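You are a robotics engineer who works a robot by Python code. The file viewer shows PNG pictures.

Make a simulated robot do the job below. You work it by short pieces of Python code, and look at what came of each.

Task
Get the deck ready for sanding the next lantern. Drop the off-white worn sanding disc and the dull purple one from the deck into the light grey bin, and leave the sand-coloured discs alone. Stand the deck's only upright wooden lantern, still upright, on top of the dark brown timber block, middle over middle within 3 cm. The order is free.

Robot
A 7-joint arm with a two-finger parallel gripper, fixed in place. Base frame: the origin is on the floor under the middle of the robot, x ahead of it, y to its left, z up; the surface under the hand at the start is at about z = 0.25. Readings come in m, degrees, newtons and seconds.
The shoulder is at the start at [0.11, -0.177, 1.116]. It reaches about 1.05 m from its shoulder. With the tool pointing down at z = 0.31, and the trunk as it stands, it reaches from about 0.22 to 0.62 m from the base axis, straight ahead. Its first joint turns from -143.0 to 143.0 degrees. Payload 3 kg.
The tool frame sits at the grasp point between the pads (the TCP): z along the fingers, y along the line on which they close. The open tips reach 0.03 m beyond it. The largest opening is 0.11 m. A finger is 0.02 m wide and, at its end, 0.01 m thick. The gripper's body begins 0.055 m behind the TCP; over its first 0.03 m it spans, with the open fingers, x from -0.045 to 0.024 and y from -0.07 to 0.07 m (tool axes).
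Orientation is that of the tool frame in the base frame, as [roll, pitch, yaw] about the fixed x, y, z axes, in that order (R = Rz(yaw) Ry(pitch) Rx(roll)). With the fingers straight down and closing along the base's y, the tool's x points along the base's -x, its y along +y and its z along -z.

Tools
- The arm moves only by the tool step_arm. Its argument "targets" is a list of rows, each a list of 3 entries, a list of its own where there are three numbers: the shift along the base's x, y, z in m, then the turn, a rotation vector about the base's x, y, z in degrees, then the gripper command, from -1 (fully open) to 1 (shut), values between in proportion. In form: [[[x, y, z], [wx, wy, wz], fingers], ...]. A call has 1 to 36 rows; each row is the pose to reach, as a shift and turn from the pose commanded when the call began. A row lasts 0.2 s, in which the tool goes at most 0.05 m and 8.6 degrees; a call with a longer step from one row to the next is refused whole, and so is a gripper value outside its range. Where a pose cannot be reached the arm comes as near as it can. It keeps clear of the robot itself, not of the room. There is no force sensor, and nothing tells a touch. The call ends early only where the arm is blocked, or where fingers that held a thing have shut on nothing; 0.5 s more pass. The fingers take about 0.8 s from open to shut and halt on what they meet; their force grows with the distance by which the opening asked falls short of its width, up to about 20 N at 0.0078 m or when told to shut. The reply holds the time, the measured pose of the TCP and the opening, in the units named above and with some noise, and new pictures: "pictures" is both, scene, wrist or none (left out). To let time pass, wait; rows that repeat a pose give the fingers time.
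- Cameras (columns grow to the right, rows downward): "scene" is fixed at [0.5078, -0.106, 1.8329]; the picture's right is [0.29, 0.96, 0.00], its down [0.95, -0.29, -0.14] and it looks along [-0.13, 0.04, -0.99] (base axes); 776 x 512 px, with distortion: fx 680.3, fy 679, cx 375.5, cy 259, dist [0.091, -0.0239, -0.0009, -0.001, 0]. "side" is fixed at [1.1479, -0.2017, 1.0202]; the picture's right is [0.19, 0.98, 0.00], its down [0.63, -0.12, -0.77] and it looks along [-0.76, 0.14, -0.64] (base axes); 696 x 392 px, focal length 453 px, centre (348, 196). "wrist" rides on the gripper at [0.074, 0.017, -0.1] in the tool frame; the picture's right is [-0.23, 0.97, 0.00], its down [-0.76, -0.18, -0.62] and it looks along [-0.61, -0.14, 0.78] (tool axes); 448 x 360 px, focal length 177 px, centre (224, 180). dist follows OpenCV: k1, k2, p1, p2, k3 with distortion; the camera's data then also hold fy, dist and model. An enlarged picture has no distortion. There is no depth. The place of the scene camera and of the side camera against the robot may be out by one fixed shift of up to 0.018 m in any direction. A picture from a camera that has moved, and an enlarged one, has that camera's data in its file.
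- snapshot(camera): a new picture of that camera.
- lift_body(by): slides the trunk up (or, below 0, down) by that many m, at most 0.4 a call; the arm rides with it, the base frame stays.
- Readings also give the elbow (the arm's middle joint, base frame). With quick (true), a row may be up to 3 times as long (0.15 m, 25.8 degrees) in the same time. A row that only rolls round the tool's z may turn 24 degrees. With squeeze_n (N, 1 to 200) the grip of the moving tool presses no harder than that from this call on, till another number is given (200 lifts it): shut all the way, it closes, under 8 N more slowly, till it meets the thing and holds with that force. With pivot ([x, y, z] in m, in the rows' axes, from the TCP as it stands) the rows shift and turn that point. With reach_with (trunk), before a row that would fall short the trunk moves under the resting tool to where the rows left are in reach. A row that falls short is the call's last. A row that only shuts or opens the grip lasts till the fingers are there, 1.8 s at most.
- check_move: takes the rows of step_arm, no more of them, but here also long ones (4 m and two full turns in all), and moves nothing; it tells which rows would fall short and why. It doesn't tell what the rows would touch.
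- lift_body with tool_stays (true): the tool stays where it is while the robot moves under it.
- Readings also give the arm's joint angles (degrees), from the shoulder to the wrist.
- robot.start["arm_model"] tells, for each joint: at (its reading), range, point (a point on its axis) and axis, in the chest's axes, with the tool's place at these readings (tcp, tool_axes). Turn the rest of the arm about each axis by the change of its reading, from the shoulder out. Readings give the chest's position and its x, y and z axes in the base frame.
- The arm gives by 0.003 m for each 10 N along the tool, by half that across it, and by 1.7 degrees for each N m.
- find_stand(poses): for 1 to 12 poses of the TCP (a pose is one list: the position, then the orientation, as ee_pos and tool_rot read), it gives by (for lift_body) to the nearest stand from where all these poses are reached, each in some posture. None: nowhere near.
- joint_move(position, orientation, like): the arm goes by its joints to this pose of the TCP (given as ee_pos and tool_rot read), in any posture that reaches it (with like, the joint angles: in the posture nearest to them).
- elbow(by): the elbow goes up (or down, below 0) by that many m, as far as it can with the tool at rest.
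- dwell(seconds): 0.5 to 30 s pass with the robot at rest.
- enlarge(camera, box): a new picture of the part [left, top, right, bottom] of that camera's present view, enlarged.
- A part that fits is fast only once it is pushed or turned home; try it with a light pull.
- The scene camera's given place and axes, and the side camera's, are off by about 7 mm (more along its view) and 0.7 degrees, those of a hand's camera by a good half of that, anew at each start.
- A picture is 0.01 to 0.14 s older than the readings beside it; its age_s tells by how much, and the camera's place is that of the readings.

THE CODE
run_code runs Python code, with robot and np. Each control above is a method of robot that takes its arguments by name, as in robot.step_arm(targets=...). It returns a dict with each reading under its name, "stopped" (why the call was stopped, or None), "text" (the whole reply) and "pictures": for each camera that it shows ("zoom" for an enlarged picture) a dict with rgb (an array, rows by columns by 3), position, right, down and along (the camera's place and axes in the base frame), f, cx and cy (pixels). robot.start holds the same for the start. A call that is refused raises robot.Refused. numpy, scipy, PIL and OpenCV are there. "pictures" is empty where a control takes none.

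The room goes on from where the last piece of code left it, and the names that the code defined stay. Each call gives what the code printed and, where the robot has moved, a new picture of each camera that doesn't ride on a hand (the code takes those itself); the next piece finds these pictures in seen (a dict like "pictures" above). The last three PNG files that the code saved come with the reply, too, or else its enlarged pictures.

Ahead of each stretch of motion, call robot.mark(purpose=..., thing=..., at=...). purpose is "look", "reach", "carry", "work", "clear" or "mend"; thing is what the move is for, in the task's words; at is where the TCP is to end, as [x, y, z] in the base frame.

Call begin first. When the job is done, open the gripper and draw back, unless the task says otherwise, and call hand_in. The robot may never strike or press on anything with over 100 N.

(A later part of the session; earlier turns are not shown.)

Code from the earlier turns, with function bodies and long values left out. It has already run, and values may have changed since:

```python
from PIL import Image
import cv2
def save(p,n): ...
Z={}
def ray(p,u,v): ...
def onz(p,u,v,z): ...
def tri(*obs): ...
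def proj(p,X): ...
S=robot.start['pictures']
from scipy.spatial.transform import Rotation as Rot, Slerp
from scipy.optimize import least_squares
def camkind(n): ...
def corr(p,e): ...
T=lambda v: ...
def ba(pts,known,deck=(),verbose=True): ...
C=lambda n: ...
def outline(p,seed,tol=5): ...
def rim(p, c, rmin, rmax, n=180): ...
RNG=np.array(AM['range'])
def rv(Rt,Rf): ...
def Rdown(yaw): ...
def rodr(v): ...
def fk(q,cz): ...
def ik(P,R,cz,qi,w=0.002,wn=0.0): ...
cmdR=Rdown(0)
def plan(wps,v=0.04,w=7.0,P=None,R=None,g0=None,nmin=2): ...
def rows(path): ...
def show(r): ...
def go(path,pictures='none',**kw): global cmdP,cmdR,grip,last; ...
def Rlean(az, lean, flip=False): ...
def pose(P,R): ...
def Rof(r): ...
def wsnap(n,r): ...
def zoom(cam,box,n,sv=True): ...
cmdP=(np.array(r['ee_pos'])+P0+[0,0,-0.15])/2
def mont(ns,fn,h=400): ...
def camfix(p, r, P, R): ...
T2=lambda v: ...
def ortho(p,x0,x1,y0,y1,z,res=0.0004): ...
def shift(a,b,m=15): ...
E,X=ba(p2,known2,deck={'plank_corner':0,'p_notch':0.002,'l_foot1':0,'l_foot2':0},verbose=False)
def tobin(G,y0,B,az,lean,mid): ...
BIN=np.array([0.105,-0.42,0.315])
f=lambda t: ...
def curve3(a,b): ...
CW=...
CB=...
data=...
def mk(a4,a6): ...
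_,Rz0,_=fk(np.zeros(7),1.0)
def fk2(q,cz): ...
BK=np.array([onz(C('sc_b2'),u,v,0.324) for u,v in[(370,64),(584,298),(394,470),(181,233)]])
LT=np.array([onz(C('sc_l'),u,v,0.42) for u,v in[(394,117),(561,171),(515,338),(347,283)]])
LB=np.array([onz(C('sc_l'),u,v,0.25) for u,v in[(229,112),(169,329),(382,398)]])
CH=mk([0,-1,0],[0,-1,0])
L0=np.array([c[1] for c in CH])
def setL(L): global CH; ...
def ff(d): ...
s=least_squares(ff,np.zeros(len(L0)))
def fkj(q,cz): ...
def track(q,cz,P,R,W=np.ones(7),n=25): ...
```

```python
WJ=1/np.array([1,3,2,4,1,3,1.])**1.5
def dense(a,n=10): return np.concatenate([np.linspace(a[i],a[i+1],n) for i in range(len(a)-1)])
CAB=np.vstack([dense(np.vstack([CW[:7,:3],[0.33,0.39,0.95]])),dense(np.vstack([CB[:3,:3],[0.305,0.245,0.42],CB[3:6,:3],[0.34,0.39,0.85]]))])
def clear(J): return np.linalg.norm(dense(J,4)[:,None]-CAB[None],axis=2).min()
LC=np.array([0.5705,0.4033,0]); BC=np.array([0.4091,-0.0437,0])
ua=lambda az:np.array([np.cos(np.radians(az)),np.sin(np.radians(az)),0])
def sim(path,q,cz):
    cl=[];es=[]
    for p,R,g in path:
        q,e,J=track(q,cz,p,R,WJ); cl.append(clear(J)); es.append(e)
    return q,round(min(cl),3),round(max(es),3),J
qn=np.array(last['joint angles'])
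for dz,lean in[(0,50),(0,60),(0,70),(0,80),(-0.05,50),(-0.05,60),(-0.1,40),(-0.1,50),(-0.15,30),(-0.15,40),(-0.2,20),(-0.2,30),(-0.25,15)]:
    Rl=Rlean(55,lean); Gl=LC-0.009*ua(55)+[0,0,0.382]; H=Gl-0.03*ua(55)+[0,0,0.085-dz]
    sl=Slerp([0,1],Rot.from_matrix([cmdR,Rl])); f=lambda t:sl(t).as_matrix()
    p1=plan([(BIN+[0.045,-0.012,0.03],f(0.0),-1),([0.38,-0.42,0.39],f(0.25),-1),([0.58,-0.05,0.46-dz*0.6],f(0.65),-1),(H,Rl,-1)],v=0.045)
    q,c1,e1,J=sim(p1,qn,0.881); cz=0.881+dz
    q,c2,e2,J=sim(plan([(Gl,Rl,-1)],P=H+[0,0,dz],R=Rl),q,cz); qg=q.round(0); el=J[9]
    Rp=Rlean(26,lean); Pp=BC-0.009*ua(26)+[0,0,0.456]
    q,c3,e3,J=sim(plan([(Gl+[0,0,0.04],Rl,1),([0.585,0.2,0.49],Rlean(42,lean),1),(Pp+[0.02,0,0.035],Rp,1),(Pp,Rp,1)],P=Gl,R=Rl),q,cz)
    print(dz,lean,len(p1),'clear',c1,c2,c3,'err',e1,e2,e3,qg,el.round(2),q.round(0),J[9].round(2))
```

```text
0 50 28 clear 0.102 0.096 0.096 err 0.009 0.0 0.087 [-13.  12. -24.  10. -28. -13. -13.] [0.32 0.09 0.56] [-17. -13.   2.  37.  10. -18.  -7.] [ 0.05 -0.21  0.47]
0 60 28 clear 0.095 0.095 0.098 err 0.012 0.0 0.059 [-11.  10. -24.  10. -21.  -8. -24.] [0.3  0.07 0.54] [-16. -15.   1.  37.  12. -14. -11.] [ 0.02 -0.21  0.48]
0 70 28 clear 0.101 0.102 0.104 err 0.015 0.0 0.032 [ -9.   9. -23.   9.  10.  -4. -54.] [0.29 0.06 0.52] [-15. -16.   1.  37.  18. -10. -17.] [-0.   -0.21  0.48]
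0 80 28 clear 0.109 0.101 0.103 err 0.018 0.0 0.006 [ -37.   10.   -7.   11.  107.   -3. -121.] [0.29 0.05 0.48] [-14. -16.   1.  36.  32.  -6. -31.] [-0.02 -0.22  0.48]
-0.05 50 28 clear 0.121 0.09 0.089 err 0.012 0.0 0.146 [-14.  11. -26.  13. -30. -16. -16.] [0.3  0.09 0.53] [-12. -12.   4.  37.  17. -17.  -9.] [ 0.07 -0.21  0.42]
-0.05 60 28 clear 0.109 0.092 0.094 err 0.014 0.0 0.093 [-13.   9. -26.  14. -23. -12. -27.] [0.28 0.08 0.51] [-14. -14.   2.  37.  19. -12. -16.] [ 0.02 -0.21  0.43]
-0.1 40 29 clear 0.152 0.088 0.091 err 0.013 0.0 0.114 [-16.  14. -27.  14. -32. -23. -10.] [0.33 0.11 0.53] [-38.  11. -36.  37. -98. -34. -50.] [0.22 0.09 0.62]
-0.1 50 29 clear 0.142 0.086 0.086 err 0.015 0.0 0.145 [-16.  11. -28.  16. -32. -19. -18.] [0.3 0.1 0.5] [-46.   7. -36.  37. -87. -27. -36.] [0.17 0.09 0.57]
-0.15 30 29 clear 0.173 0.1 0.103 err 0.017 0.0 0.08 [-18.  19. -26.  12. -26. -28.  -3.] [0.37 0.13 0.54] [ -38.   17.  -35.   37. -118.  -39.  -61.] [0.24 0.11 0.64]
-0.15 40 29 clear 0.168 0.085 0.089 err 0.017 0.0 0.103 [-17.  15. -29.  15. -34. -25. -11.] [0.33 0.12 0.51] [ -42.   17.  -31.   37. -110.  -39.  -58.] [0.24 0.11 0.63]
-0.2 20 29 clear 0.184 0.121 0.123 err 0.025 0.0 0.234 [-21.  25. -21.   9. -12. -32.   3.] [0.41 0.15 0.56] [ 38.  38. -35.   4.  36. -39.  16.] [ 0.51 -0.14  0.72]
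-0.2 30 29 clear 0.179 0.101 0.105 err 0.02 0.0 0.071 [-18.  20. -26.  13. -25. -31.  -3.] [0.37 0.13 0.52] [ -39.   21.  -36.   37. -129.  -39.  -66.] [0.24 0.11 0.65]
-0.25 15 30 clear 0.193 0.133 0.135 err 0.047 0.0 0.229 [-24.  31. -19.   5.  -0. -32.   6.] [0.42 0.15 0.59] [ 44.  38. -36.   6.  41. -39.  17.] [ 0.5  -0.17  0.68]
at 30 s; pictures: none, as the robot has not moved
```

```python
def reachpath(lean):
    Rl=Rlean(55,lean); Gl=LC-0.009*ua(55)+[0,0,0.382]; H=Gl-0.075*ua(55)+[0,0,0.06]
    sl=Slerp([0,1],Rot.from_matrix([cmdR,Rl])); f=lambda t:sl(t).as_matrix()
    return plan([(BIN+[0.045,-0.012,0.028],f(0.0),-1),([0.37,-0.42,0.375],Rlean(-18,-5),-1),([0.55,-0.17,0.43],Rlean(12,12),-1),([0.555,0.12,0.46],Rlean(40,33),-1),(H,Rl,-1)],v=0.045),Gl,H,Rl
for lean in(40,45,50):
    p1,Gl,H,Rl=reachpath(lean)
    q,c1,e1,J=sim(p1,qn,0.881); qg,c2,e2,J=sim(plan([(Gl,Rl,-1)],P=H,R=Rl),q,0.881)
    print('lean',lean,len(p1),c1,c2,e1,e2,qg.round(0),robot.check_move(targets=rows(p1+[(Gl,Rl,-1)]))['text'][:200])
    for up in(0.12,0.16,0.2):
        Rp=Rlean(26,lean); Pp=BC-0.009*ua(26)+[0,0,0.456]
        q,c3,e3,J=sim(plan([([0.56,0.2,0.382+up-0.01],Rlean(42,lean),1),(Pp+[0.01,0.01,0.035],Rp,1),(Pp,Rp,1)],P=Gl+[0,0,up],R=Rl),qg,0.881+up)
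        q4,c4,e4,J4=sim(plan([(Pp+[0,0,0.09],Rp,1)],P=Pp,R=Rp),q,0.881+up)
        print('   up',up,c3,e3,q.round(0),J[9].round(2),'min r',np.linalg.norm(J[3:,:2],axis=1).min().round(3),e4)
    for up,az in((0,115),(0.12,115),(0,-65),(0.12,-65)):
        Rp=Rlean(az,lean); Pp=BC-0.009*ua(az)+[0,0,0.456]
        q,c3,e3,J=sim(plan([([0.56,0.2,0.49],Rlean(55+(az-55)*0.3,lean),1),(Pp+[0.01,0.01,0.035],Rp,1),(Pp,Rp,1)],P=Gl+[0,0,up],R=Rl),qg,0.881+up)
        print('   up',up,az,c3,e3,q.round(0),J[9].round(2),'min r',np.linalg.norm(J[3:,:2],axis=1).min().round(3))
```

```text
lean 40 27 0.105 0.098 0.0 0.0 [-15.  15. -23.   9. -29. -17.  -5.] every row is in reach
   up 0.12 0.153 0.023 [-21. -12.   2.  37.   4. -24.  -2.] [ 0.07 -0.2   0.59] min r 0.205 0.072
   up 0.16 0.166 0.0 [-18. -11. -34.  35. -15. -21. -64.] [ 0.07 -0.03  0.69] min r 0.038 0.038
   up 0.2 0.173 0.0 [ -3. -12. -28.  32.  -6. -20. -68.] [ 0.07 -0.03  0.7 ] min r 0.033 0.004
   up 0 115 0.111 0.1 [ -14.    0.  -36.   36.  -57.  -39. -141.] [0.23 0.01 0.6 ] min r 0.116
   up 0.12 115 0.159 0.082 [  30.   -2.  -34.   25.  -48.  -39. -149.] [ 0.31 -0.05  0.67] min r 0.158
   up 0 -65 0.099 0.0 [ -49.    4.  -28.   31. -109.  -35.   66.] [0.13 0.08 0.58] min r 0.072
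   up 0.12 -65 0.146 0.0 [-35.  -0. -28.  26. -96. -32.  83.] [0.13 0.05 0.65] min r 0.08
lean 45 27 0.101 0.095 0.0 0.0 [-13.  13. -24.  10. -30. -15.  -8.] every row is in reach
   up 0.12 0.145 0.012 [-21. -13.   1.  37.   5. -21.  -4.] [ 0.05 -0.21  0.59] min r 0.205 0.061
   up 0.16 0.16 0.0 [-13. -13. -31.  34.  -3. -20. -69.] [ 0.05 -0.04  0.68] min r 0.041 0.035
   up 0.2 0.17 0.0 [  2. -13. -24.  31.   7. -19. -72.] [ 0.06 -0.04  0.69] min r 0.035 0.0
   up 0 115 0.107 0.12 [  -6.   -1.  -36.   34.  -49.  -39. -140.] [ 0.24 -0.    0.59] min r 0.121
   up 0.12 115 0.151 0.096 [  46.   -3.  -36.   21.  -55.  -39. -153.] [ 0.34 -0.08  0.68] min r 0.175
   up 0 -65 0.096 0.0 [ -48.    3.  -28.   30. -111.  -35.   70.] [0.13 0.08 0.57] min r 0.073
   up 0.12 -65 0.137 0.0 [-35.   0. -27.  25. -99. -32.  88.] [0.13 0.05 0.64] min r 0.082
lean 50 27 0.099 0.094 0.0 0.0 [-12.  12. -25.  10. -29. -13. -12.] every row is in reach
   up 0.12 0.137 0.003 [-20. -13.  -0.  36.   5. -18.  -7.] [ 0.03 -0.2   0.59] min r 0.204 0.047
   up 0.16 0.154 0.0 [ -7. -14. -27.  33.   9. -19. -72.] [ 0.04 -0.05  0.66] min r 0.047 0.017
   up 0.2 0.165 0.0 [  6. -13. -20.  31.  19. -18. -75.] [ 0.04 -0.05  0.67] min r 0.047 0.0
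   up 0 115 0.108 0.139 [   2.   -2.  -36.   32.  -41.  -39. -138.] [ 0.25 -0.01  0.57] min r 0.124
   up 0.12 115 0.143 0.097 [  62.   -3.  -35.   16.  -51.  -39. -149.] [ 0.36 -0.12  0.66] min r 0.19
   up 0 -65 0.095 0.0 [ -48.    3.  -27.   28. -113.  -35.   74.] [0.12 0.08 0.56] min r 0.074
   up 0.12 -65 0.124 0.0 [ -34.    0.  -26.   23. -103.  -32.   92.] [0.12 0.05 0.63] min r 0.084
at 30 s; pictures: scene, side
```

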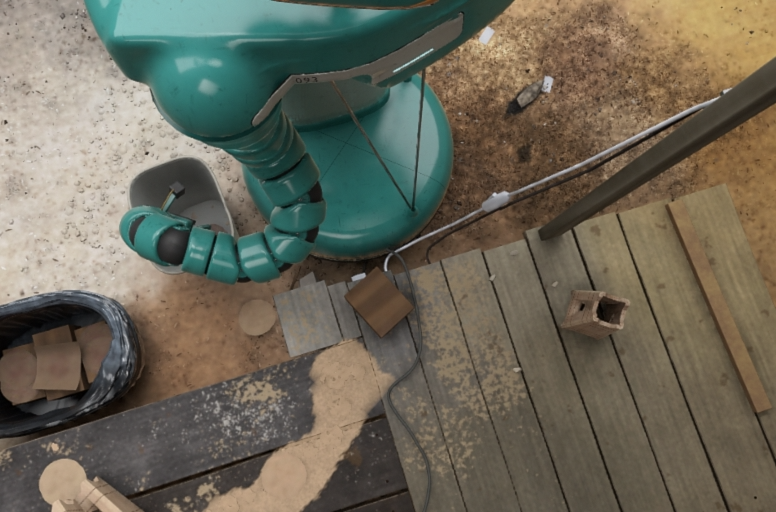

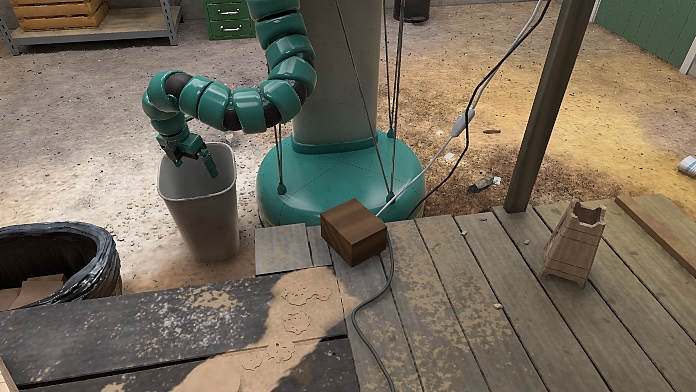

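```python
def sim2(path,q,cz):
    cl=[];es=[];rr=[]
    for p,R,g in path:
        q,e,J=track(q,cz,p,R,WJ); cl.append(clear(J)); es.append(e); rr.append(np.linalg.norm(J[3:,:2],axis=1).min())
    return q,(round(float(min(cl)),3),round(float(max(es)),3),round(float(min(rr)),3)),J
for lean in(25,30,35,40):
    p1,Gl,H,Rl=reachpath(lean)
    q,a,J=sim2(p1,qn,0.881); qg,b,J=sim2(plan([(Gl,Rl,-1)],P=H,R=Rl),q,0.881)
    print('lean',lean,len(p1),a,b,qg.round(0),robot.check_move(targets=rows(p1+[(Gl,Rl,-1)]))['text'][:200])
    Rp=Rlean(26,lean); Pp=BC-0.009*ua(26)+[0,0,0.456]
    print('  direct',robot.check_move(targets=rows(p1+[(Gl,Rl,-1),(Gl+[0,0,0.05],Rl,1),(np.array([0.56,0.15,0.5]),Rlean(38,lean),1),(Pp+[0,0,0.03],Rp,1),(Pp,Rp,1)]))['text'][:300])
    for M in([0.56,0.2,0.5],[0.54,0.12,0.5]):
      M=np.array(M); Rm=Rlean(35,lean)
      qm,c,J=sim2(plan([(Gl+[0,0,0.04],Rl,1),(M,Rm,1)],P=Gl,R=Rl),qg,0.881)
      for up in(0.25,0.33,0.4):
        q=qm
        for cz in np.linspace(0.881,0.881+up,12): q,e,J=track(q,cz,M,Rm,WJ)
        q,d,J=sim2(plan([(Pp+[0.01,0.01,0.035],Rp,1),(Pp,Rp,1)],P=M,R=Rm),q,0.881+up)
        print('   ',M,up,c,round(e,3),d,q.round(0),J[9].round(2))
```

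```text
lean 25 27 (0.12, 0.0, 0.136) (0.119, 0.0, 0.226) [-26.  21. -16.   5. -15. -20.   2.] every row is in reach
  direct would fall short: row 31, 32 (row 31: joint 3, 4 at its end (1 is at the shoulder); short by 0.139 m and 7.0 degrees; the last pose is in reach with the trunk moved by 0.15 m; with reach_with the robot looks for a place from which the rows are in reach)
    [0.56 0.2  0.5 ] 0.25 (0.135, 0.0, 0.179) 0.0 (0.208, 0.0, 0.059) [ -0.  -9. -25.  29. -24. -22. -52.] [ 0.11 -0.03  0.73]
    [0.56 0.2  0.5 ] 0.33 (0.135, 0.0, 0.179) 0.0 (0.208, 0.0, 0.078) [  9.  -8. -16.  24. -12. -17. -47.] [ 0.12 -0.06  0.77]
    [0.56 0.2  0.5 ] 0.4 (0.135, 0.0, 0.179) 0.019 (0.208, 0.014, 0.103) [-121.   10.   19.  -17.  -12.   13.   86.] [ 0.2  -0.02  0.84]
    [0.54 0.12 0.5 ] 0.25 (0.135, 0.0, 0.15) 0.0 (0.235, 0.0, 0.054) [  1.  -9. -26.  29. -25. -21. -54.] [ 0.11 -0.02  0.74]
    [0.54 0.12 0.5 ] 0.33 (0.135, 0.0, 0.15) 0.0 (0.235, 0.0, 0.072) [ 11.  -8. -17.  24. -12. -17. -50.] [ 0.12 -0.05  0.77]
    [0.54 0.12 0.5 ] 0.4 (0.135, 0.0, 0.15) 0.0 (0.235, 0.0, 0.102) [ 16.  -5. -12.  17.  -6. -12. -47.] [ 0.14 -0.08  0.81]
lean 30 27 (0.115, 0.0, 0.136) (0.11, 0.0, 0.211) [-21.  19. -20.   6. -21. -19.   1.] every row is in reach
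  direct would fall short: row 31, 32 (row 31: joint 3, 4 at its end (1 is at the shoulder); short by 0.156 m and 7.0 degrees; the last pose is in reach with the trunk moved by 0.15 m; with reach_with the robot looks for a place from which the rows are in reach)
    [0.56 0.2  0.5 ] 0.25 (0.124, 0.0, 0.163) 0.0 (0.202, 0.0, 0.054) [  1. -10. -23.  29. -14. -20. -54.] [ 0.09 -0.04  0.73]
    [0.56 0.2  0.5 ] 0.33 (0.124, 0.0, 0.163) 0.0 (0.202, 0.0, 0.081) [  8.  -8. -13.  24.  -2. -16. -48.] [ 0.1  -0.08  0.76]
    [0.56 0.2  0.5 ] 0.4 (0.124, 0.0, 0.163) 0.013 (0.202, 0.018, 0.095) [-128.    9.   16.  -17.    2.   13.   84.] [ 0.17 -0.03  0.83]
    [0.54 0.12 0.5 ] 0.25 (0.124, 0.0, 0.135) 0.0 (0.233, 0.0, 0.051) [  2. -10. -24.  29. -15. -20. -58.] [ 0.1  -0.03  0.73]
    [0.54 0.12 0.5 ] 0.33 (0.124, 0.0, 0.135) 0.0 (0.233, 0.0, 0.074) [ 11.  -8. -14.  24.  -3. -16. -53.] [ 0.1  -0.07  0.76]
    [0.54 0.12 0.5 ] 0.4 (0.124, 0.0, 0.135) 0.0 (0.233, 0.0, 0.105) [ 13.  -5. -10.  17.   6. -10. -52.] [ 0.12 -0.09  0.8 ]
lean 35 27 (0.111, 0.0, 0.136) (0.103, 0.0, 0.194) [-17.  17. -22.   8. -26. -18.  -1.] every row is in reach
  direct would fall short: row 31, 32 (row 31: joint 3, 4 at its end (1 is at the shoulder); short by 0.171 m and 8.0 degrees; the last pose is in reach with the trunk moved by 0.15 m; with reach_with the robot looks for a place from which the rows are in reach)
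    [0.56 0.2  0.5 ] 0.25 (0.114, 0.0, 0.148) 0.0 (0.196, 0.0, 0.056) [  1. -11. -19.  29.  -4. -19. -55.] [ 0.07 -0.06  0.71]
    [0.56 0.2  0.5 ] 0.33 (0.114, 0.0, 0.148) 0.0 (0.196, 0.0, 0.091) [  5.  -8. -10.  23.   8. -14. -48.] [ 0.08 -0.1   0.75]
    [0.56 0.2  0.5 ] 0.4 (0.114, 0.0, 0.148) 0.009 (0.196, 0.001, 0.136) [ -2.  -5.  -5.  17.  17.  -8. -43.] [ 0.11 -0.13  0.79]
    [0.54 0.12 0.5 ] 0.25 (0.114, 0.0, 0.119) 0.0 (0.23, 0.0, 0.046) [  4. -11. -21.  29.  -5. -19. -61.] [ 0.08 -0.04  0.72]
    [0.54 0.12 0.5 ] 0.33 (0.114, 0.0, 0.119) 0.0 (0.23, 0.0, 0.076) [ 10.  -9. -12.  23.   8. -14. -56.] [ 0.09 -0.08  0.75]
    [0.54 0.12 0.5 ] 0.4 (0.114, 0.0, 0.119) 0.0 (0.23, 0.0, 0.113) [  8.  -5.  -7.  17.  20.  -8. -58.] [ 0.11 -0.11  0.79]
lean 40 27 (0.105, 0.0, 0.136) (0.098, 0.0, 0.179) [-15.  15. -23.   9. -29. -17.  -5.] every row is in reach
  direct would fall short: row 31, 32 (row 31: joint 3, 4 at its end (1 is at the shoulder); short by 0.181 m and 9.0 degrees; the last pose is in reach with the trunk moved by 0.15 m; with reach_with the robot looks for a place from which the rows are in reach)
    [0.56 0.2  0.5 ] 0.25 (0.106, 0.0, 0.131) 0.0 (0.19, 0.0, 0.067) [  1. -11. -15.  29.   7. -17. -54.] [ 0.06 -0.08  0.7 ]
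    [0.56 0.2  0.5 ] 0.33 (0.106, 0.0, 0.131) 0.0 (0.19, 0.0, 0.106) [ -0.  -8.  -7.  23.  17. -11. -47.] [ 0.07 -0.12  0.74]
    [0.56 0.2  0.5 ] 0.4 (0.106, 0.0, 0.131) 0.009 (0.19, 0.002, 0.128) [ -2.  -5.  -4.  16.  38.  -5. -62.] [ 0.1  -0.14  0.78]
    [0.54 0.12 0.5 ] 0.25 (0.106, 0.0, 0.104) 0.0 (0.229, 0.0, 0.048) [  6. -11. -18.  29.   6. -17. -63.] [ 0.07 -0.06  0.71]
    [0.54 0.12 0.5 ] 0.33 (0.106, 0.0, 0.104) 0.0 (0.229, 0.0, 0.086) [  7.  -9.  -9.  23.  19. -12. -59.] [ 0.07 -0.1   0.74]
    [0.54 0.12 0.5 ] 0.4 (0.106, 0.0, 0.104) 0.0 (0.229, 0.0, 0.127) [ -1.  -5.  -4.  16.  38.  -6. -64.] [ 0.1  -0.14  0.78]
at 30 s; pictures: scene, side
```

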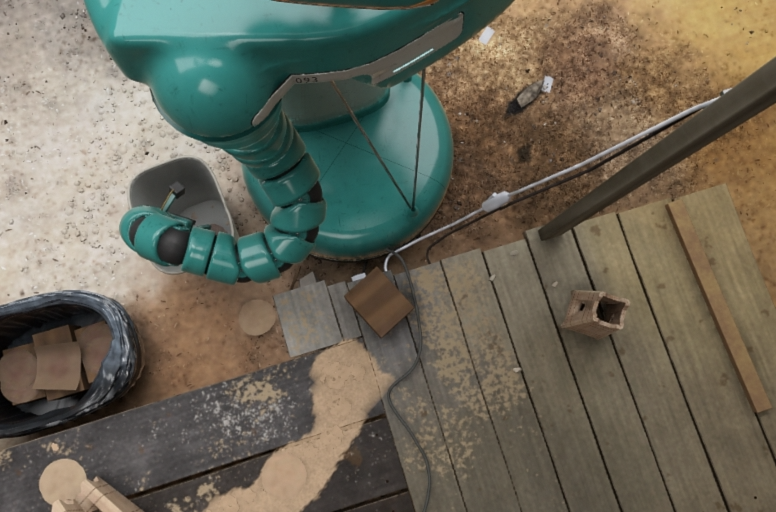

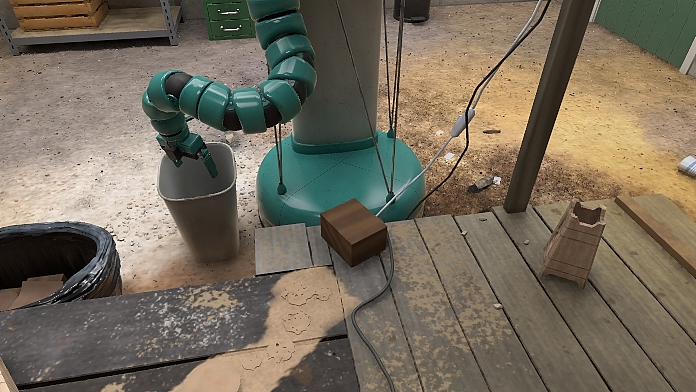

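```python
for lean in(20,25,30):
    p1,Gl,H,Rl=reachpath(lean); pre=p1[1::3]+[p1[-1],(Gl,Rl,-1)]
    print('lean',lean,len(pre),robot.check_move(targets=rows(pre))['text'][:200])
    for az in(26,):
      Rp=Rlean(az,lean); Pp=BC-0.009*ua(az)+[0,0,0.456]
      for up in(0.13,0.2,0.27,0.34):
        U=np.array([0,0,up])
        pc=plan([(np.array([0.55,0.17,max(0.5,0.44+up/2)])-U,Rlean(38,lean),1),(Pp+[0.01,0.01,0.035]-U,Rp,1),(Pp-U,Rp,1)],P=Gl,R=Rl,v=0.05)
        print('   ',az,up,len(pre+pc),robot.check_move(targets=rows(pre+pc))['text'][:260])
```

```text
lean 20 11 every row is in reach
    26 0.13 24 would fall short: row 16, 17, 18, 19, 20, 21, 22, 23, 24 (row 16: joint 2, 3, 4 at its end (1 is at the shoulder); short by 0.021 m and 2.0 degrees; the last pose is in reach with the trunk moved by 0.05 m; with reach_with the robot looks for a place from whic
    26 0.2 24 would fall short: row 17, 18, 19, 20, 21, 22, 23, 24 (row 17: joint 3, 4 at its end (1 is at the shoulder); short by 0.046 m and 3.0 degrees; another posture of the arm reaches the last pose; with reach_with the robot looks for a place from which the rows are 
    26 0.27 24 would fall short: row 17, 18, 19, 20, 21, 22, 23, 24 (row 17: joint 3, 4 at its end (1 is at the shoulder); short by 0.007 m and 0.0 degrees; another posture of the arm reaches the last pose; with reach_with the robot looks for a place from which the rows are 
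    26 0.34 25 would fall short: row 19, 20, 21, 22, 23, 24, 25 (row 19: joint 3, 4 at its end (1 is at the shoulder); short by 0.013 m and 1.0 degrees; another posture of the arm reaches the last pose; with reach_with the robot looks for a place from which the rows are in r
lean 25 11 every row is in reach
    26 0.13 24 would fall short: row 22, 23, 24 (row 22: joint 3, 4 at its end (1 is at the shoulder); short by 0.042 m and 2.0 degrees; the last pose is in reach with the trunk moved by 0.05 m; with reach_with the robot looks for a place from which the rows are in reach)
    26 0.2 24 every row is in reach
    26 0.27 24 every row is in reach
    26 0.34 25 would fall short: row 24, 25 (row 24: the arm would meet the robot's body; short by 0.021 m and 0.0 degrees; no clear posture reaches the last pose from here; it does with the tool turned by [-7.0, 13.0, 0.0] degrees about the base axes; with reach_with the ro
lean 30 11 every row is in reach
    26 0.13 24 would fall short: row 21, 22, 23, 24 (row 21: joint 4 at its end (1 is at the shoulder); short by 0.011 m and 0.0 degrees; the last pose is in reach with the trunk moved by 0.05 m; with reach_with the robot looks for a place from which the rows are in reach)
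    26 0.2 24 every row is in reach
    26 0.27 24 every row is in reach
    26 0.34 25 would fall short: row 24, 25 (row 24: the arm would meet the robot's body; short by 0.034 m and 0.0 degrees; no clear posture reaches the last pose from here; it does with the tool turned by [-7.0, 13.0, 0.0] degrees about the base axes; with reach_with the ro
at 30 s; pictures: scene, side
```

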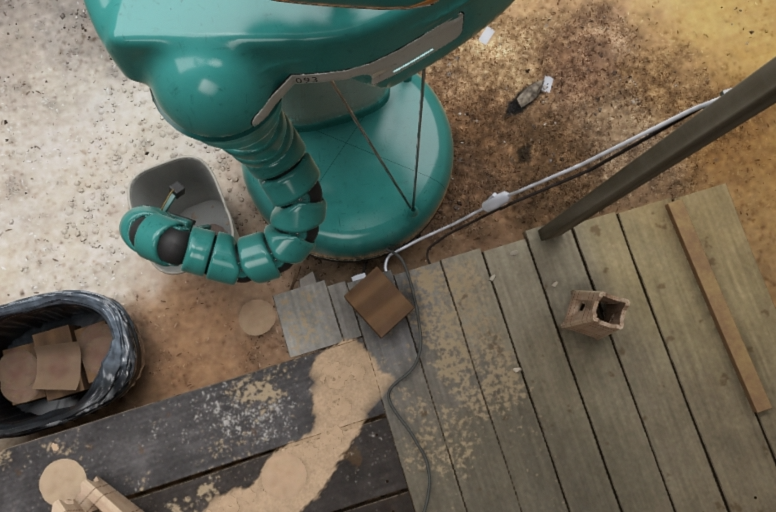

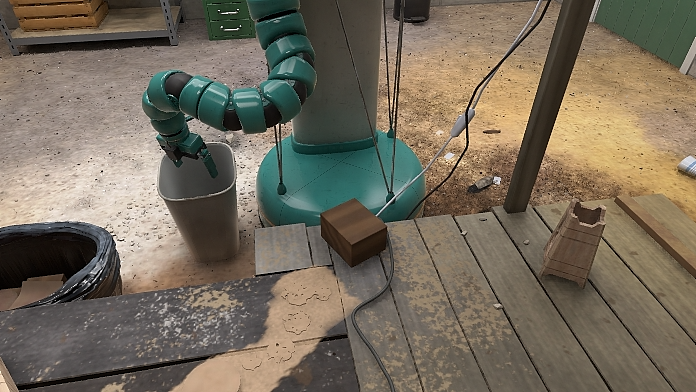

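```python
LEAN=30; Rl=Rlean(55,LEAN); Gl=LC-0.006*ua(55)+[0,0,0.384]; H=Gl-0.04*ua(55)+[0,0,0.082]
p1=plan([(BIN+[0.04,-0.014,0.03],cmdR,-1),([0.37,-0.42,0.38],Rlean(-18,-5),-1),([0.555,-0.17,0.43],Rlean(12,8),-1),([0.57,0.12,0.475],Rlean(40,22),-1),(H,Rl,-1)],v=0.045)
q,a,J=sim2(p1,qn,0.881); print(len(p1),a,q.round(0)); print(np.array([p for p,R,g in p1[:7]]))
c=robot.check_move(targets=rows(p1+[(Gl,Rl,-1)]))['text']; print(c)
if c.startswith('every') and a[0]>0.09:
    robot.mark(purpose='reach',thing='upright wooden lantern',at=list(Gl))
    r=go(p1); wsnap('w14',r); zoom('wrist',[130,50,320,202],'w14_d',False); zoom('side',[440,110,680,300],'si_14',False); zoom('scene',[520,240,680,360],'sc_14',False)
    im=Z['w14_d']['rgb'].copy(); cv2.polylines(im,[np.round(proj(C('w14_d'),LT)).astype(np.int32)],True,(255,0,0))
    mont([im,'si_14'],'o.png'); mont(['w14','sc_14'],'m1.png')
```

```text
28 (0.13, 0.0, 0.176) [-11.  14. -31.  13. -39. -26.  -9.]
[[ 0.1161 -0.4254  0.3252]
 [ 0.1445 -0.434   0.3448]
 [ 0.1872 -0.4333  0.3555]
 [ 0.2307 -0.4317  0.3623]
 [ 0.2743 -0.4292  0.3675]
 [ 0.318  -0.4259  0.3723]
 [ 0.3613 -0.4212  0.3783]]
every row is in reach
{'stopped': None, 't': 36.7, 'ee_pos': [0.5432, 0.3643, 0.4682], 'tool_rot': [179.7, 30.0, -125.2], 'width': 0.11, 'joint angles': [-15.0, 14.2, -28.6, 14.3, -35.8, -27.0, -10.2], 'elbow': [0.3227, 0.1133, 0.6368], 'chest position': [0.0014, 0.0009, 0.8786], 'trunk travel left (down, up)': [-0.273, 0.617]}
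err [-0.0009 -0.0013  0.0022] [ 0.1494  0.2126 -0.05  ]
at 37 s; pictures: scene, side, o.png, m1.png
```

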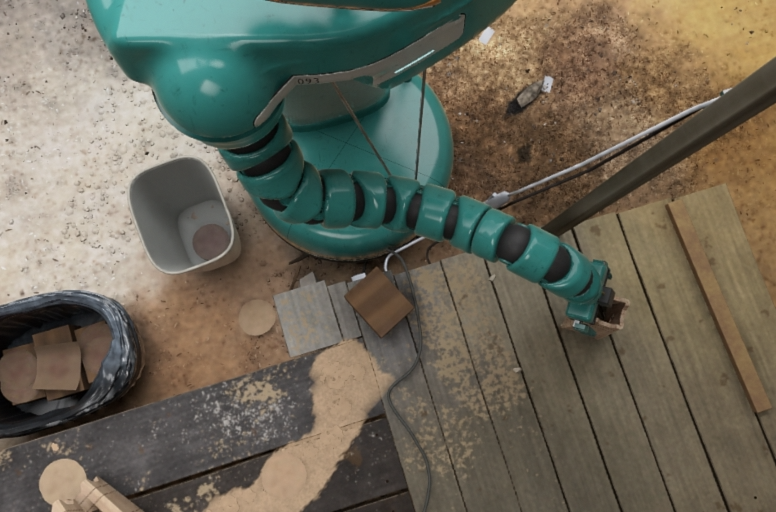

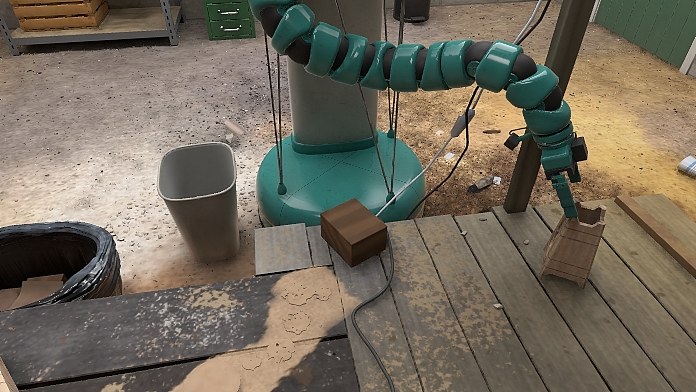

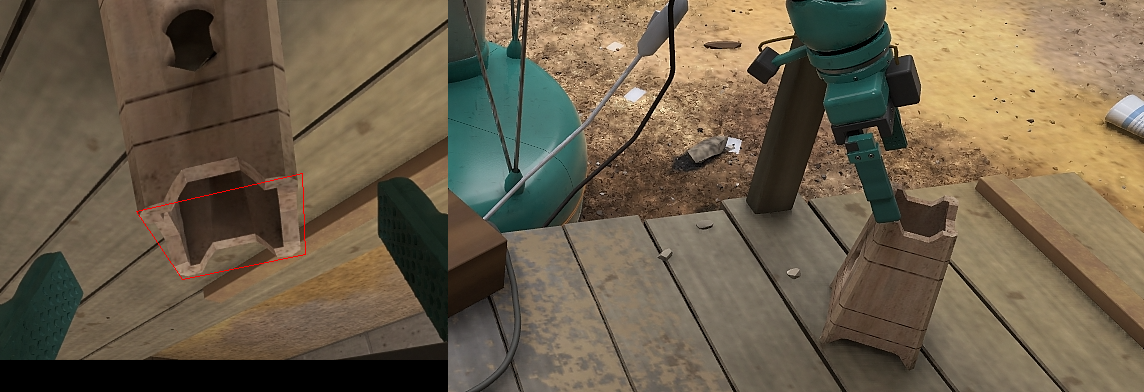

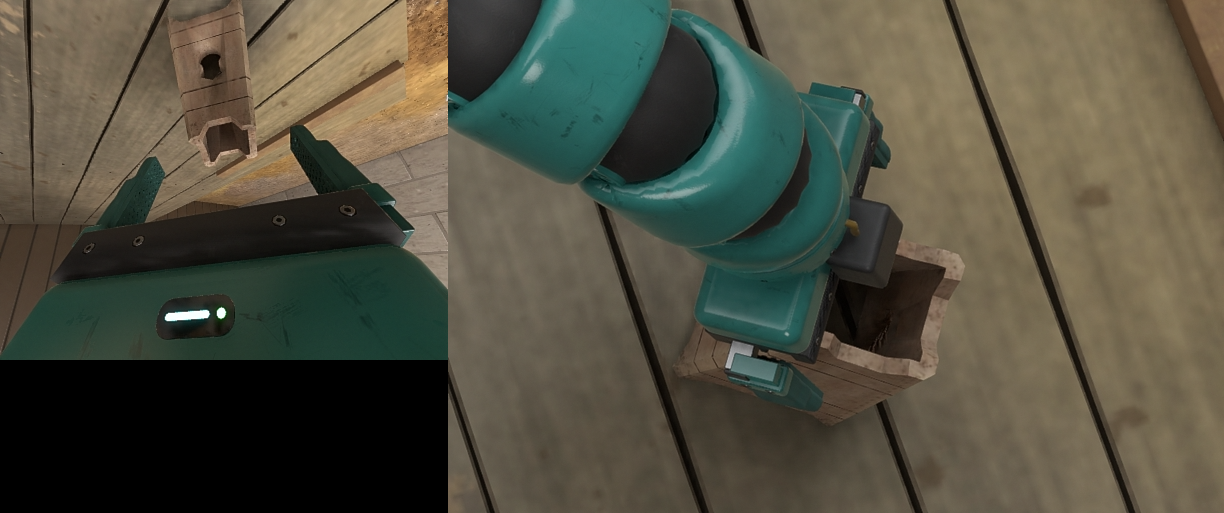

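```python
Gc=Gl+[0.0005,0.0005,-0.0015]
pa=plan([(Gc,Rl,-1)],v=0.028); c=robot.check_move(targets=rows(pa))['text']; print(c)
if c.startswith('every'):
    r=go(pa+[(Gc,Rl,1.0)],squeeze_n=200); rg=r
    wsnap('w15',r); zoom('wrist',[100,0,350,200],'w15_d',False); zoom('side',[500,160,660,300],'si_15',False); mont(['w15','si_15'],'o.png')
    Rp=Rlean(26,LEAN); Pp=BC-0.006*ua(26)+[0,0,Gc[2]+0.074]
    for up in(0.16,0.2,0.24):
        U=np.array([0,0,up])
        pc=plan([(np.array([0.55,0.17,0.44+up/2])-U,Rlean(38,LEAN),1),(Pp+[0.005,0.005,0.035]-U,Rp,1),(Pp-U,Rp,1)],v=0.045)
        print(up,robot.check_move(targets=rows(pc))['text'][:260],'|',robot.check_move(targets=rows(pc+[(Pp-U+[-0.02,-0.01,0.09],Rp,1)]))['text'][:200])
```

```text
every row is in reach
{'stopped': None, 't': 40.1, 'ee_pos': [0.5672, 0.3996, 0.3837], 'tool_rot': [179.9, 29.8, -125.0], 'width': 0.0749, 'joint angles': [-19.5, 20.7, -20.2, 3.7, -20.2, -17.8, 4.8], 'elbow': [0.3876, 0.1254, 0.639], 'chest position': [0.0016, 0.0011, 0.8786], 'trunk travel left (down, up)': [-0.273, 0.617]}
err [-0.0004  0.0007  0.0012] [-0.1141  0.1857  0.0498]
0.16 would fall short: row 12 (row 12: joint 3, 4 at its end (1 is at the shoulder); short by 0.029 m and 2.0 degrees; another posture of the arm reaches the last pose; with reach_with the robot looks for a place from which the rows are in reach) | would fall short: row 12, 15 (row 12: joint 3, 4 at its end (1 is at the shoulder); short by 0.029 m and 2.0 degrees; the last pose is in reach with the trunk moved by 0.1 m; with reach_with the robot
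0.2 every row is in reach | would fall short: row 15 (row 15: joint 4 at its end (1 is at the shoulder); short by 0.042 m and 0.0 degrees; the last pose is in reach with the trunk moved by 0.05 m; with reach_with the robot looks
0.24 every row is in reach | would fall short: row 15 (row 15: joint 4 at its end (1 is at the shoulder); short by 0.006 m and 0.0 degrees; the last pose is in reach with the trunk moved by 0.05 m; with reach_with the robot looks
at 40 s; pictures: scene, side, o.png
```

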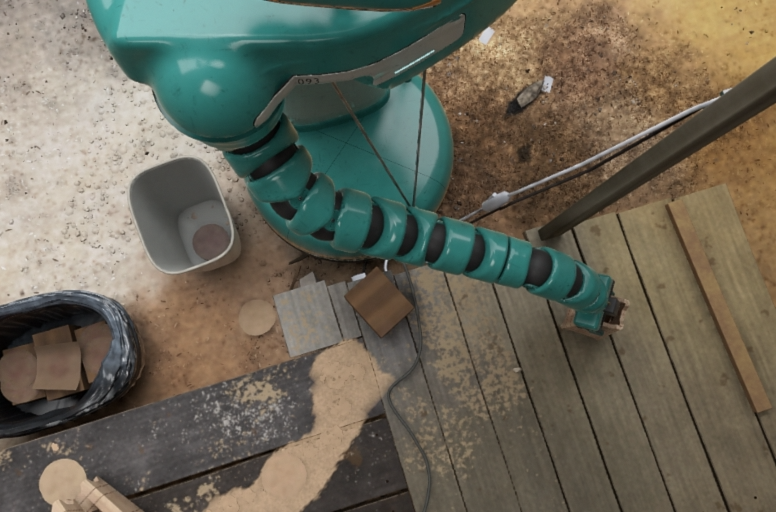

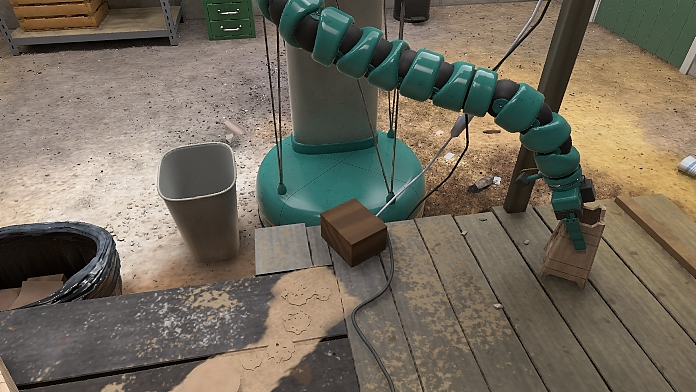

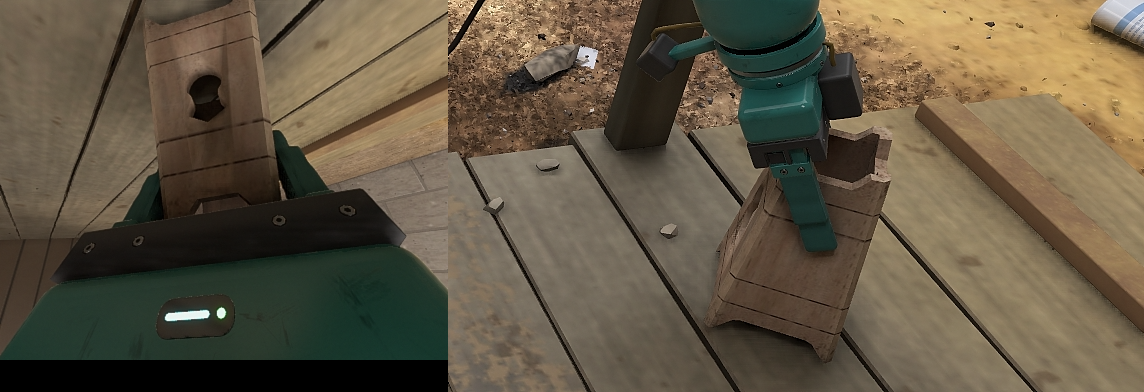

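```python
robot.mark(purpose='carry',thing='upright wooden lantern',at=list(Pp))
r=robot.lift_body(by=0.22); show(r); last=r
cmdP=cmdP+[0,0,0.22]; print(np.array(r['ee_pos'])-cmdP)
wsnap('w16',r); zoom('wrist',[100,0,350,200],'w16_d',False); zoom('side',[520,70,696,230],'si_16',False); mont(['w15_d','w16_d','si_16'],'o.png')
pc=plan([(np.array([0.55,0.17,0.55]),Rlean(38,LEAN),1),(Pp+[0.005,0.005,0.035],Rp,1),(Pp,Rp,1)],v=0.04)
print(robot.check_move(targets=rows(pc))['text'])
```

```text
{'stopped': None, 't': 43.3, 'ee_pos': [0.5674, 0.3986, 0.6038], 'tool_rot': [179.7, 29.8, -125.2], 'width': 0.0749, 'joint angles': [-19.3, 20.7, -20.3, 3.6, -20.2, -17.7, 4.8], 'elbow': [0.3898, 0.1216, 0.8625], 'chest position': [0.001, -0.0003, 1.1003], 'trunk travel left (down, up)': [-0.493, 0.397]}
[-0.0002 -0.0003  0.0013]
every row is in reach
at 43 s; pictures: scene, side, o.png
```

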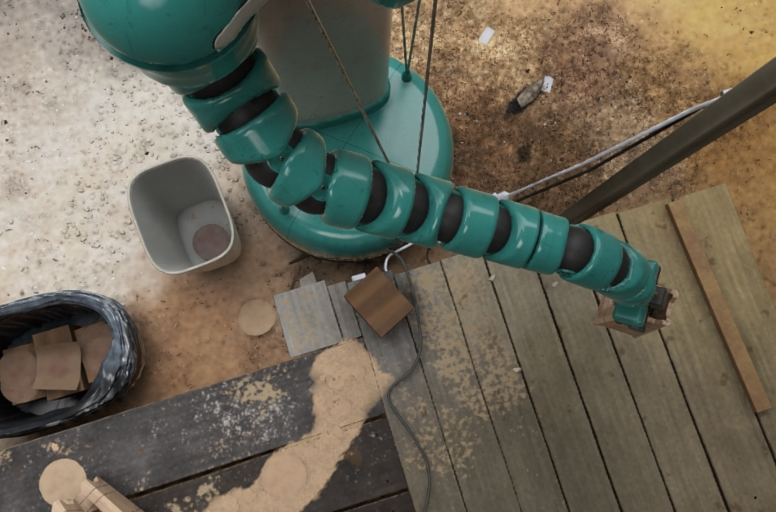

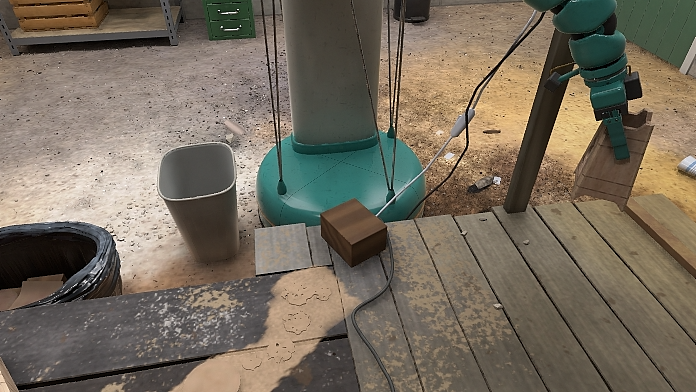

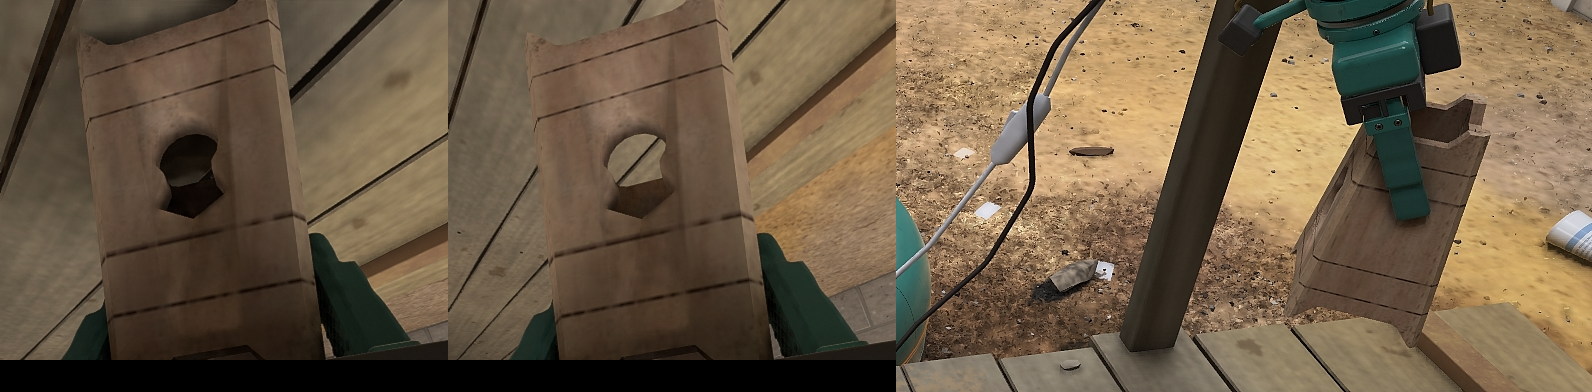

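```python
Rp=Rlean(26.5,LEAN); Pp=BC-0.005*ua(26.5)+[0,0,Gc[2]+0.074]
pc=plan([(np.array([0.55,0.17,0.555]),Rlean(38,LEAN),1),(Pp+[0.012,0.015,0.042],Rp,1),(Pp+[0,0,0.02],Rp,1)],v=0.04)
c=robot.check_move(targets=rows(pc+[(Pp,Rp,1)]))['text']; print(len(pc),c)
if c.startswith('every'):
    r=go(pc); wsnap('w17',r); zoom('wrist',[100,0,350,200],'w17_d',False); zoom('side',[290,150,420,280],'si_17',False); zoom('scene',[320,255,440,345],'sc_17',False); zoom('side',[290,185,420,280],'si_17b',False)
    mont(['w17_d','si_17'],'o.png'); mont(['sc_17','si_17b'],'m1.png')
```

```text
15 every row is in reach
{'stopped': None, 't': 48.2, 'ee_pos': [0.4033, -0.0455, 0.4787], 'tool_rot': [179.8, 29.9, -153.5], 'width': 0.0749, 'joint angles': [-20.6, -9.2, -6.8, 33.2, -4.5, -25.1, -15.2], 'elbow': [0.0853, -0.1449, 0.6692], 'chest position': [-0.0006, -0.0014, 1.0992], 'trunk travel left (down, up)': [-0.493, 0.397]}
err [-0.0013  0.0004  0.0022] [0.1105 0.1668 0.0998]
at 48 s; pictures: scene, side, o.png, m1.png
```

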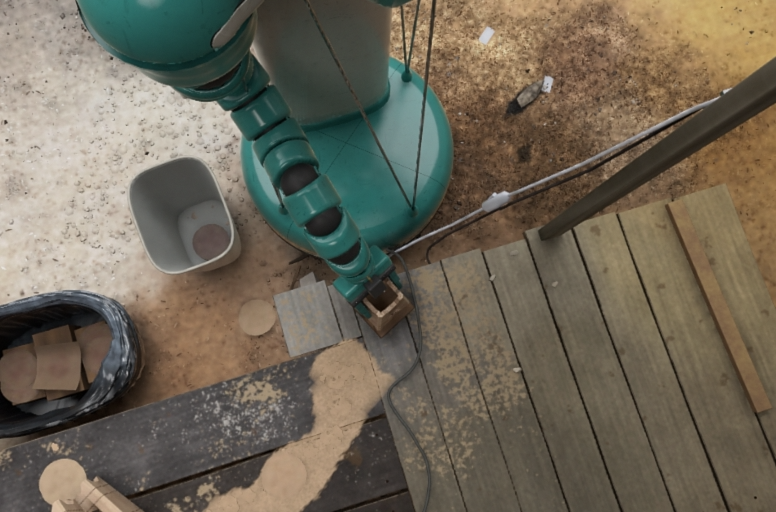

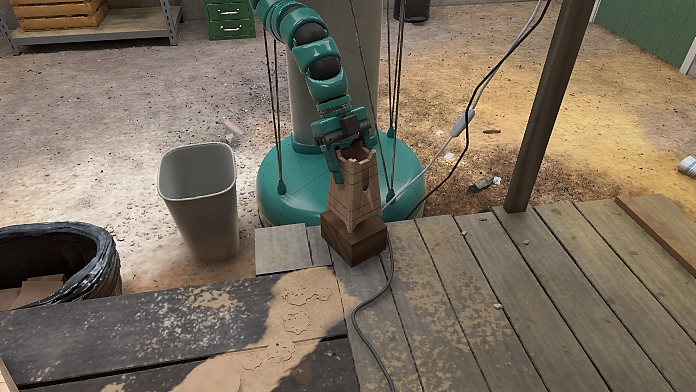

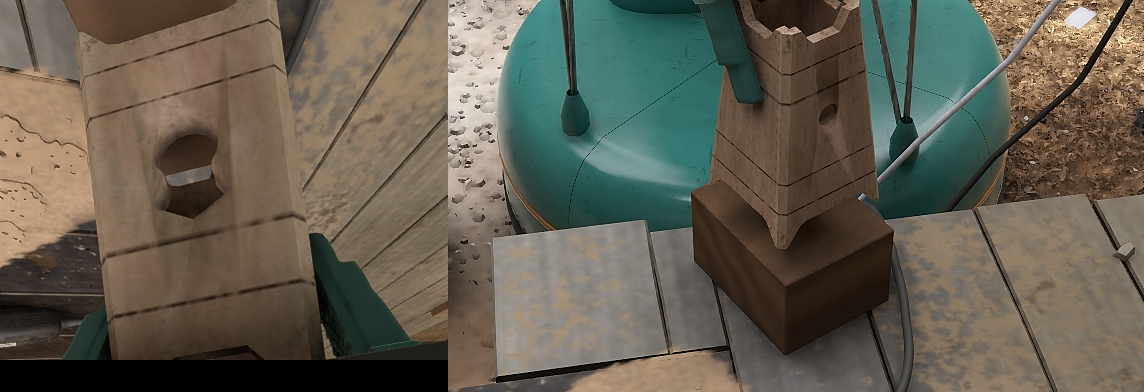

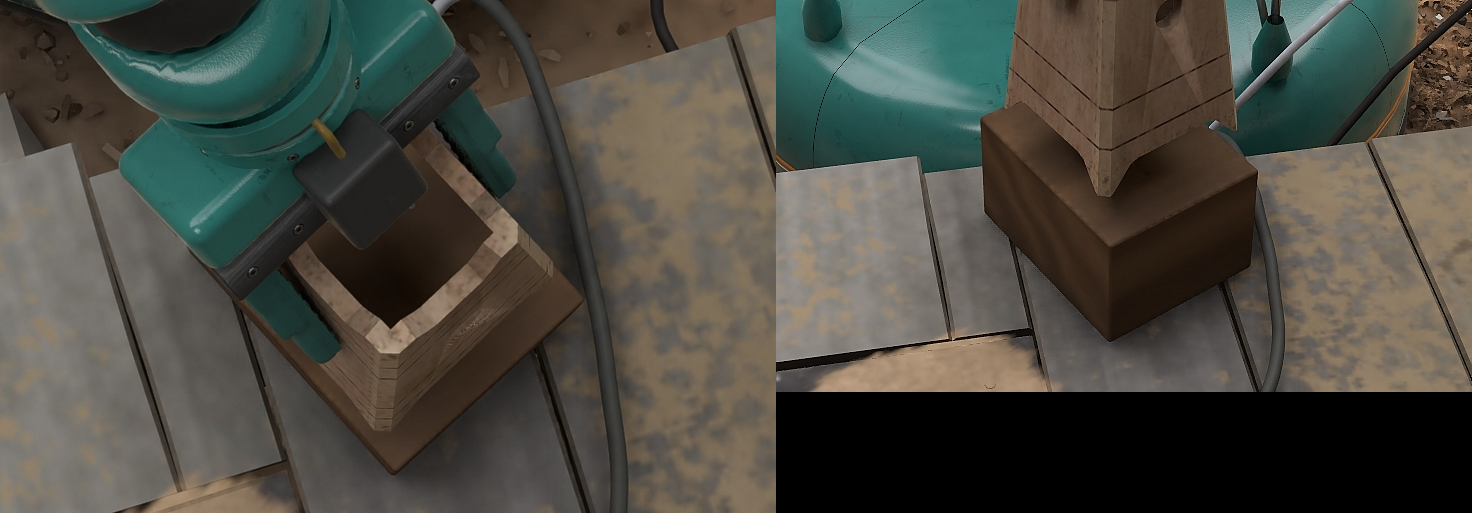

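```python
f1,e1=tri((C('sc_17'),382,431),(C('si_17b'),1105-776,196)); f2,e2=tri((C('sc_17'),553,270),(C('si_17b'),1235-776,129))
b1,_=tri((C('sc_17'),394,471),(C('si_17b'),334,246)); b2,_=tri((C('sc_17'),583,298),(C('si_17b'),480,171))
loc=lambda p:np.array([(p-BC)@ua(25.1),(p-BC)@ua(115.1),p[2]])
print(loc(f1),loc(f2),e1,e2,loc(b1),loc(b2))
```

```text
[ 0.0478 -0.043   0.3448] [0.0457 0.0459 0.3432] [0.0006, 0.0006] [0.0003, 0.0003] [ 0.0618 -0.0494  0.3238] [0.0612 0.0492 0.3225]
at 48 s; pictures: none, as the robot has not moved
```

```python
Pd=cmdP-0.0015*ua(115.1)-0.0015*ua(25.1)+[0,0,-0.022]; Rd=Rlean(26,LEAN)
r=go(plan([(Pd+[0,0,0.006],Rd,1),(Pd,Rd,1)],v=0.009))
wsnap('w18',r); zoom('wrist',[100,0,350,200],'w18_d',False); zoom('side',[290,185,420,280],'si_18b',False); mont(['w18_d','si_18b'],'o.png')
for d in([-0.02,-0.01,0.09],[-0.04,-0.02,0.06]): print(robot.check_move(targets=rows([(Pd+d,Rd,-1)]))['text'][:200])
```

```text
{'stopped': None, 't': 49.4, 'ee_pos': [0.4045, -0.0483, 0.4588], 'tool_rot': [179.9, 30.1, -154.2], 'width': 0.0749, 'joint angles': [-18.7, -9.1, -6.3, 31.8, -3.4, -23.4, -15.5], 'elbow': [0.0876, -0.1474, 0.6617], 'chest position': [-0.0008, -0.0014, 1.0993], 'trunk travel left (down, up)': [-0.493, 0.397]}
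err [ 0.0006 -0.0004  0.0043] [ 0.1215 -0.0521 -0.1499]
would fall short: row 1 (row 1: joint 4 at its end (1 is at the shoulder); short by 0.02 m and 0.0 degrees; the last pose is in reach with the trunk moved by 0.05 m; with reach_with the robot looks fo
every row is in reach
at 49 s; pictures: scene, side, o.png
```

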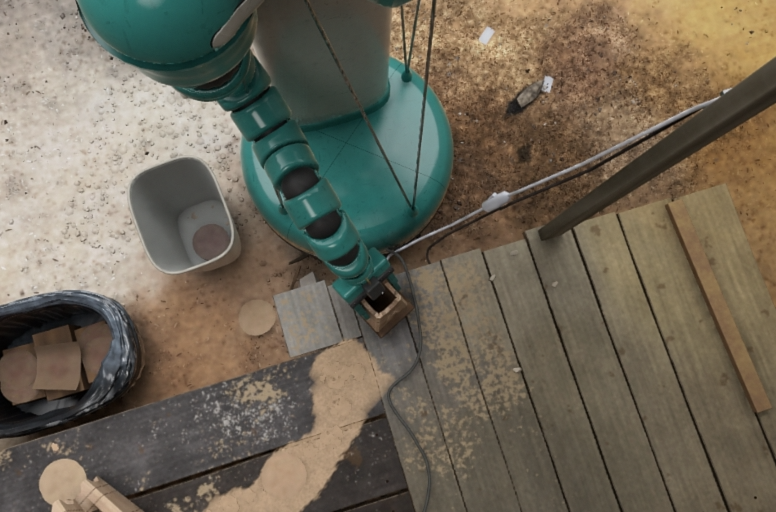

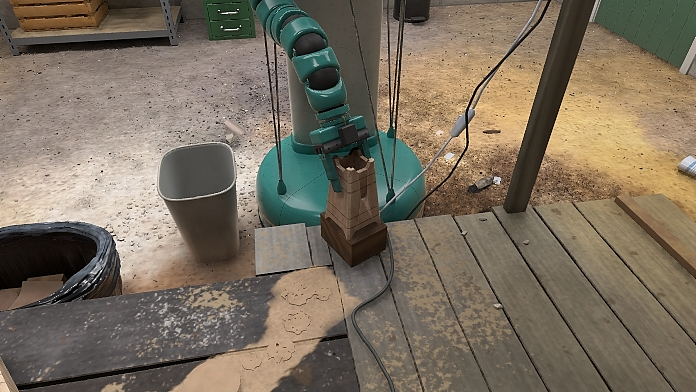

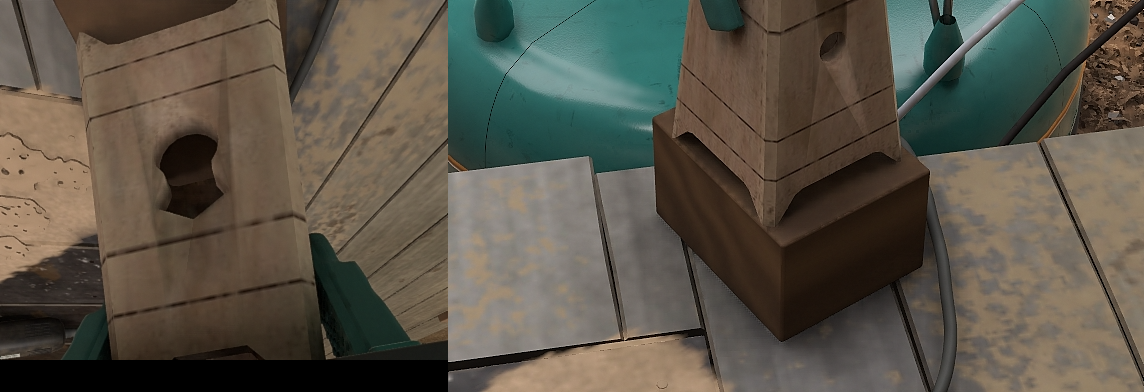

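```python
robot.mark(purpose='clear',thing='upright wooden lantern',at=list(cmdP+[0,0,0.17]))
r=go([(cmdP,cmdR,-1.0)])
if r['width']>0.105:
    r=robot.lift_body(by=0.17); show(r); last=r; cmdP=cmdP+[0,0,0.17]
wsnap('w19',r); zoom('side',[290,135,420,280],'si_19',False); zoom('scene',[320,255,440,345],'sc_19',False); zoom('scene',[170,195,260,275],'sc_bin3',False)
mont(['sc_19','si_19'],'o.png'); mont(['sc_bin3','w19'],'m1.png')
now=robot.snapshot(camera='scene')['pictures']['scene']['rgb']
Image.fromarray(np.clip(np.abs(cv2.GaussianBlur(now,(5,5),0).astype(int)-cv2.GaussianBlur(S['scene']['rgb'],(5,5),0))*4,0,255).astype(np.uint8)).save('diff.png')
```

```text
{'stopped': None, 't': 50.2, 'ee_pos': [0.403, -0.0472, 0.4557], 'tool_rot': [179.9, 30.2, -154.1], 'width': 0.11, 'joint angles': [-18.6, -9.1, -6.2, 31.7, -3.3, -23.2, -15.6], 'elbow': [0.0817, -0.1457, 0.6617], 'chest position': [-0.0008, -0.0014, 1.0992], 'trunk travel left (down, up)': [-0.493, 0.397]}
err [-0.0009  0.0007  0.0012] [ 0.1653 -0.142  -0.0498]
{'stopped': None, 't': 52.7, 'ee_pos': [0.4038, -0.0486, 0.6262], 'tool_rot': [179.9, 30.2, -154.2], 'width': 0.11, 'joint angles': [-18.5, -9.1, -6.2, 31.6, -3.3, -23.1, -15.6], 'elbow': [0.0836, -0.1457, 0.8308], 'chest position': [0.0006, -0.0003, 1.2707], 'trunk travel left (down, up)': [-0.663, 0.227]}
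at 53 s; pictures: scene, side, o.png, m1.png, diff.png
```

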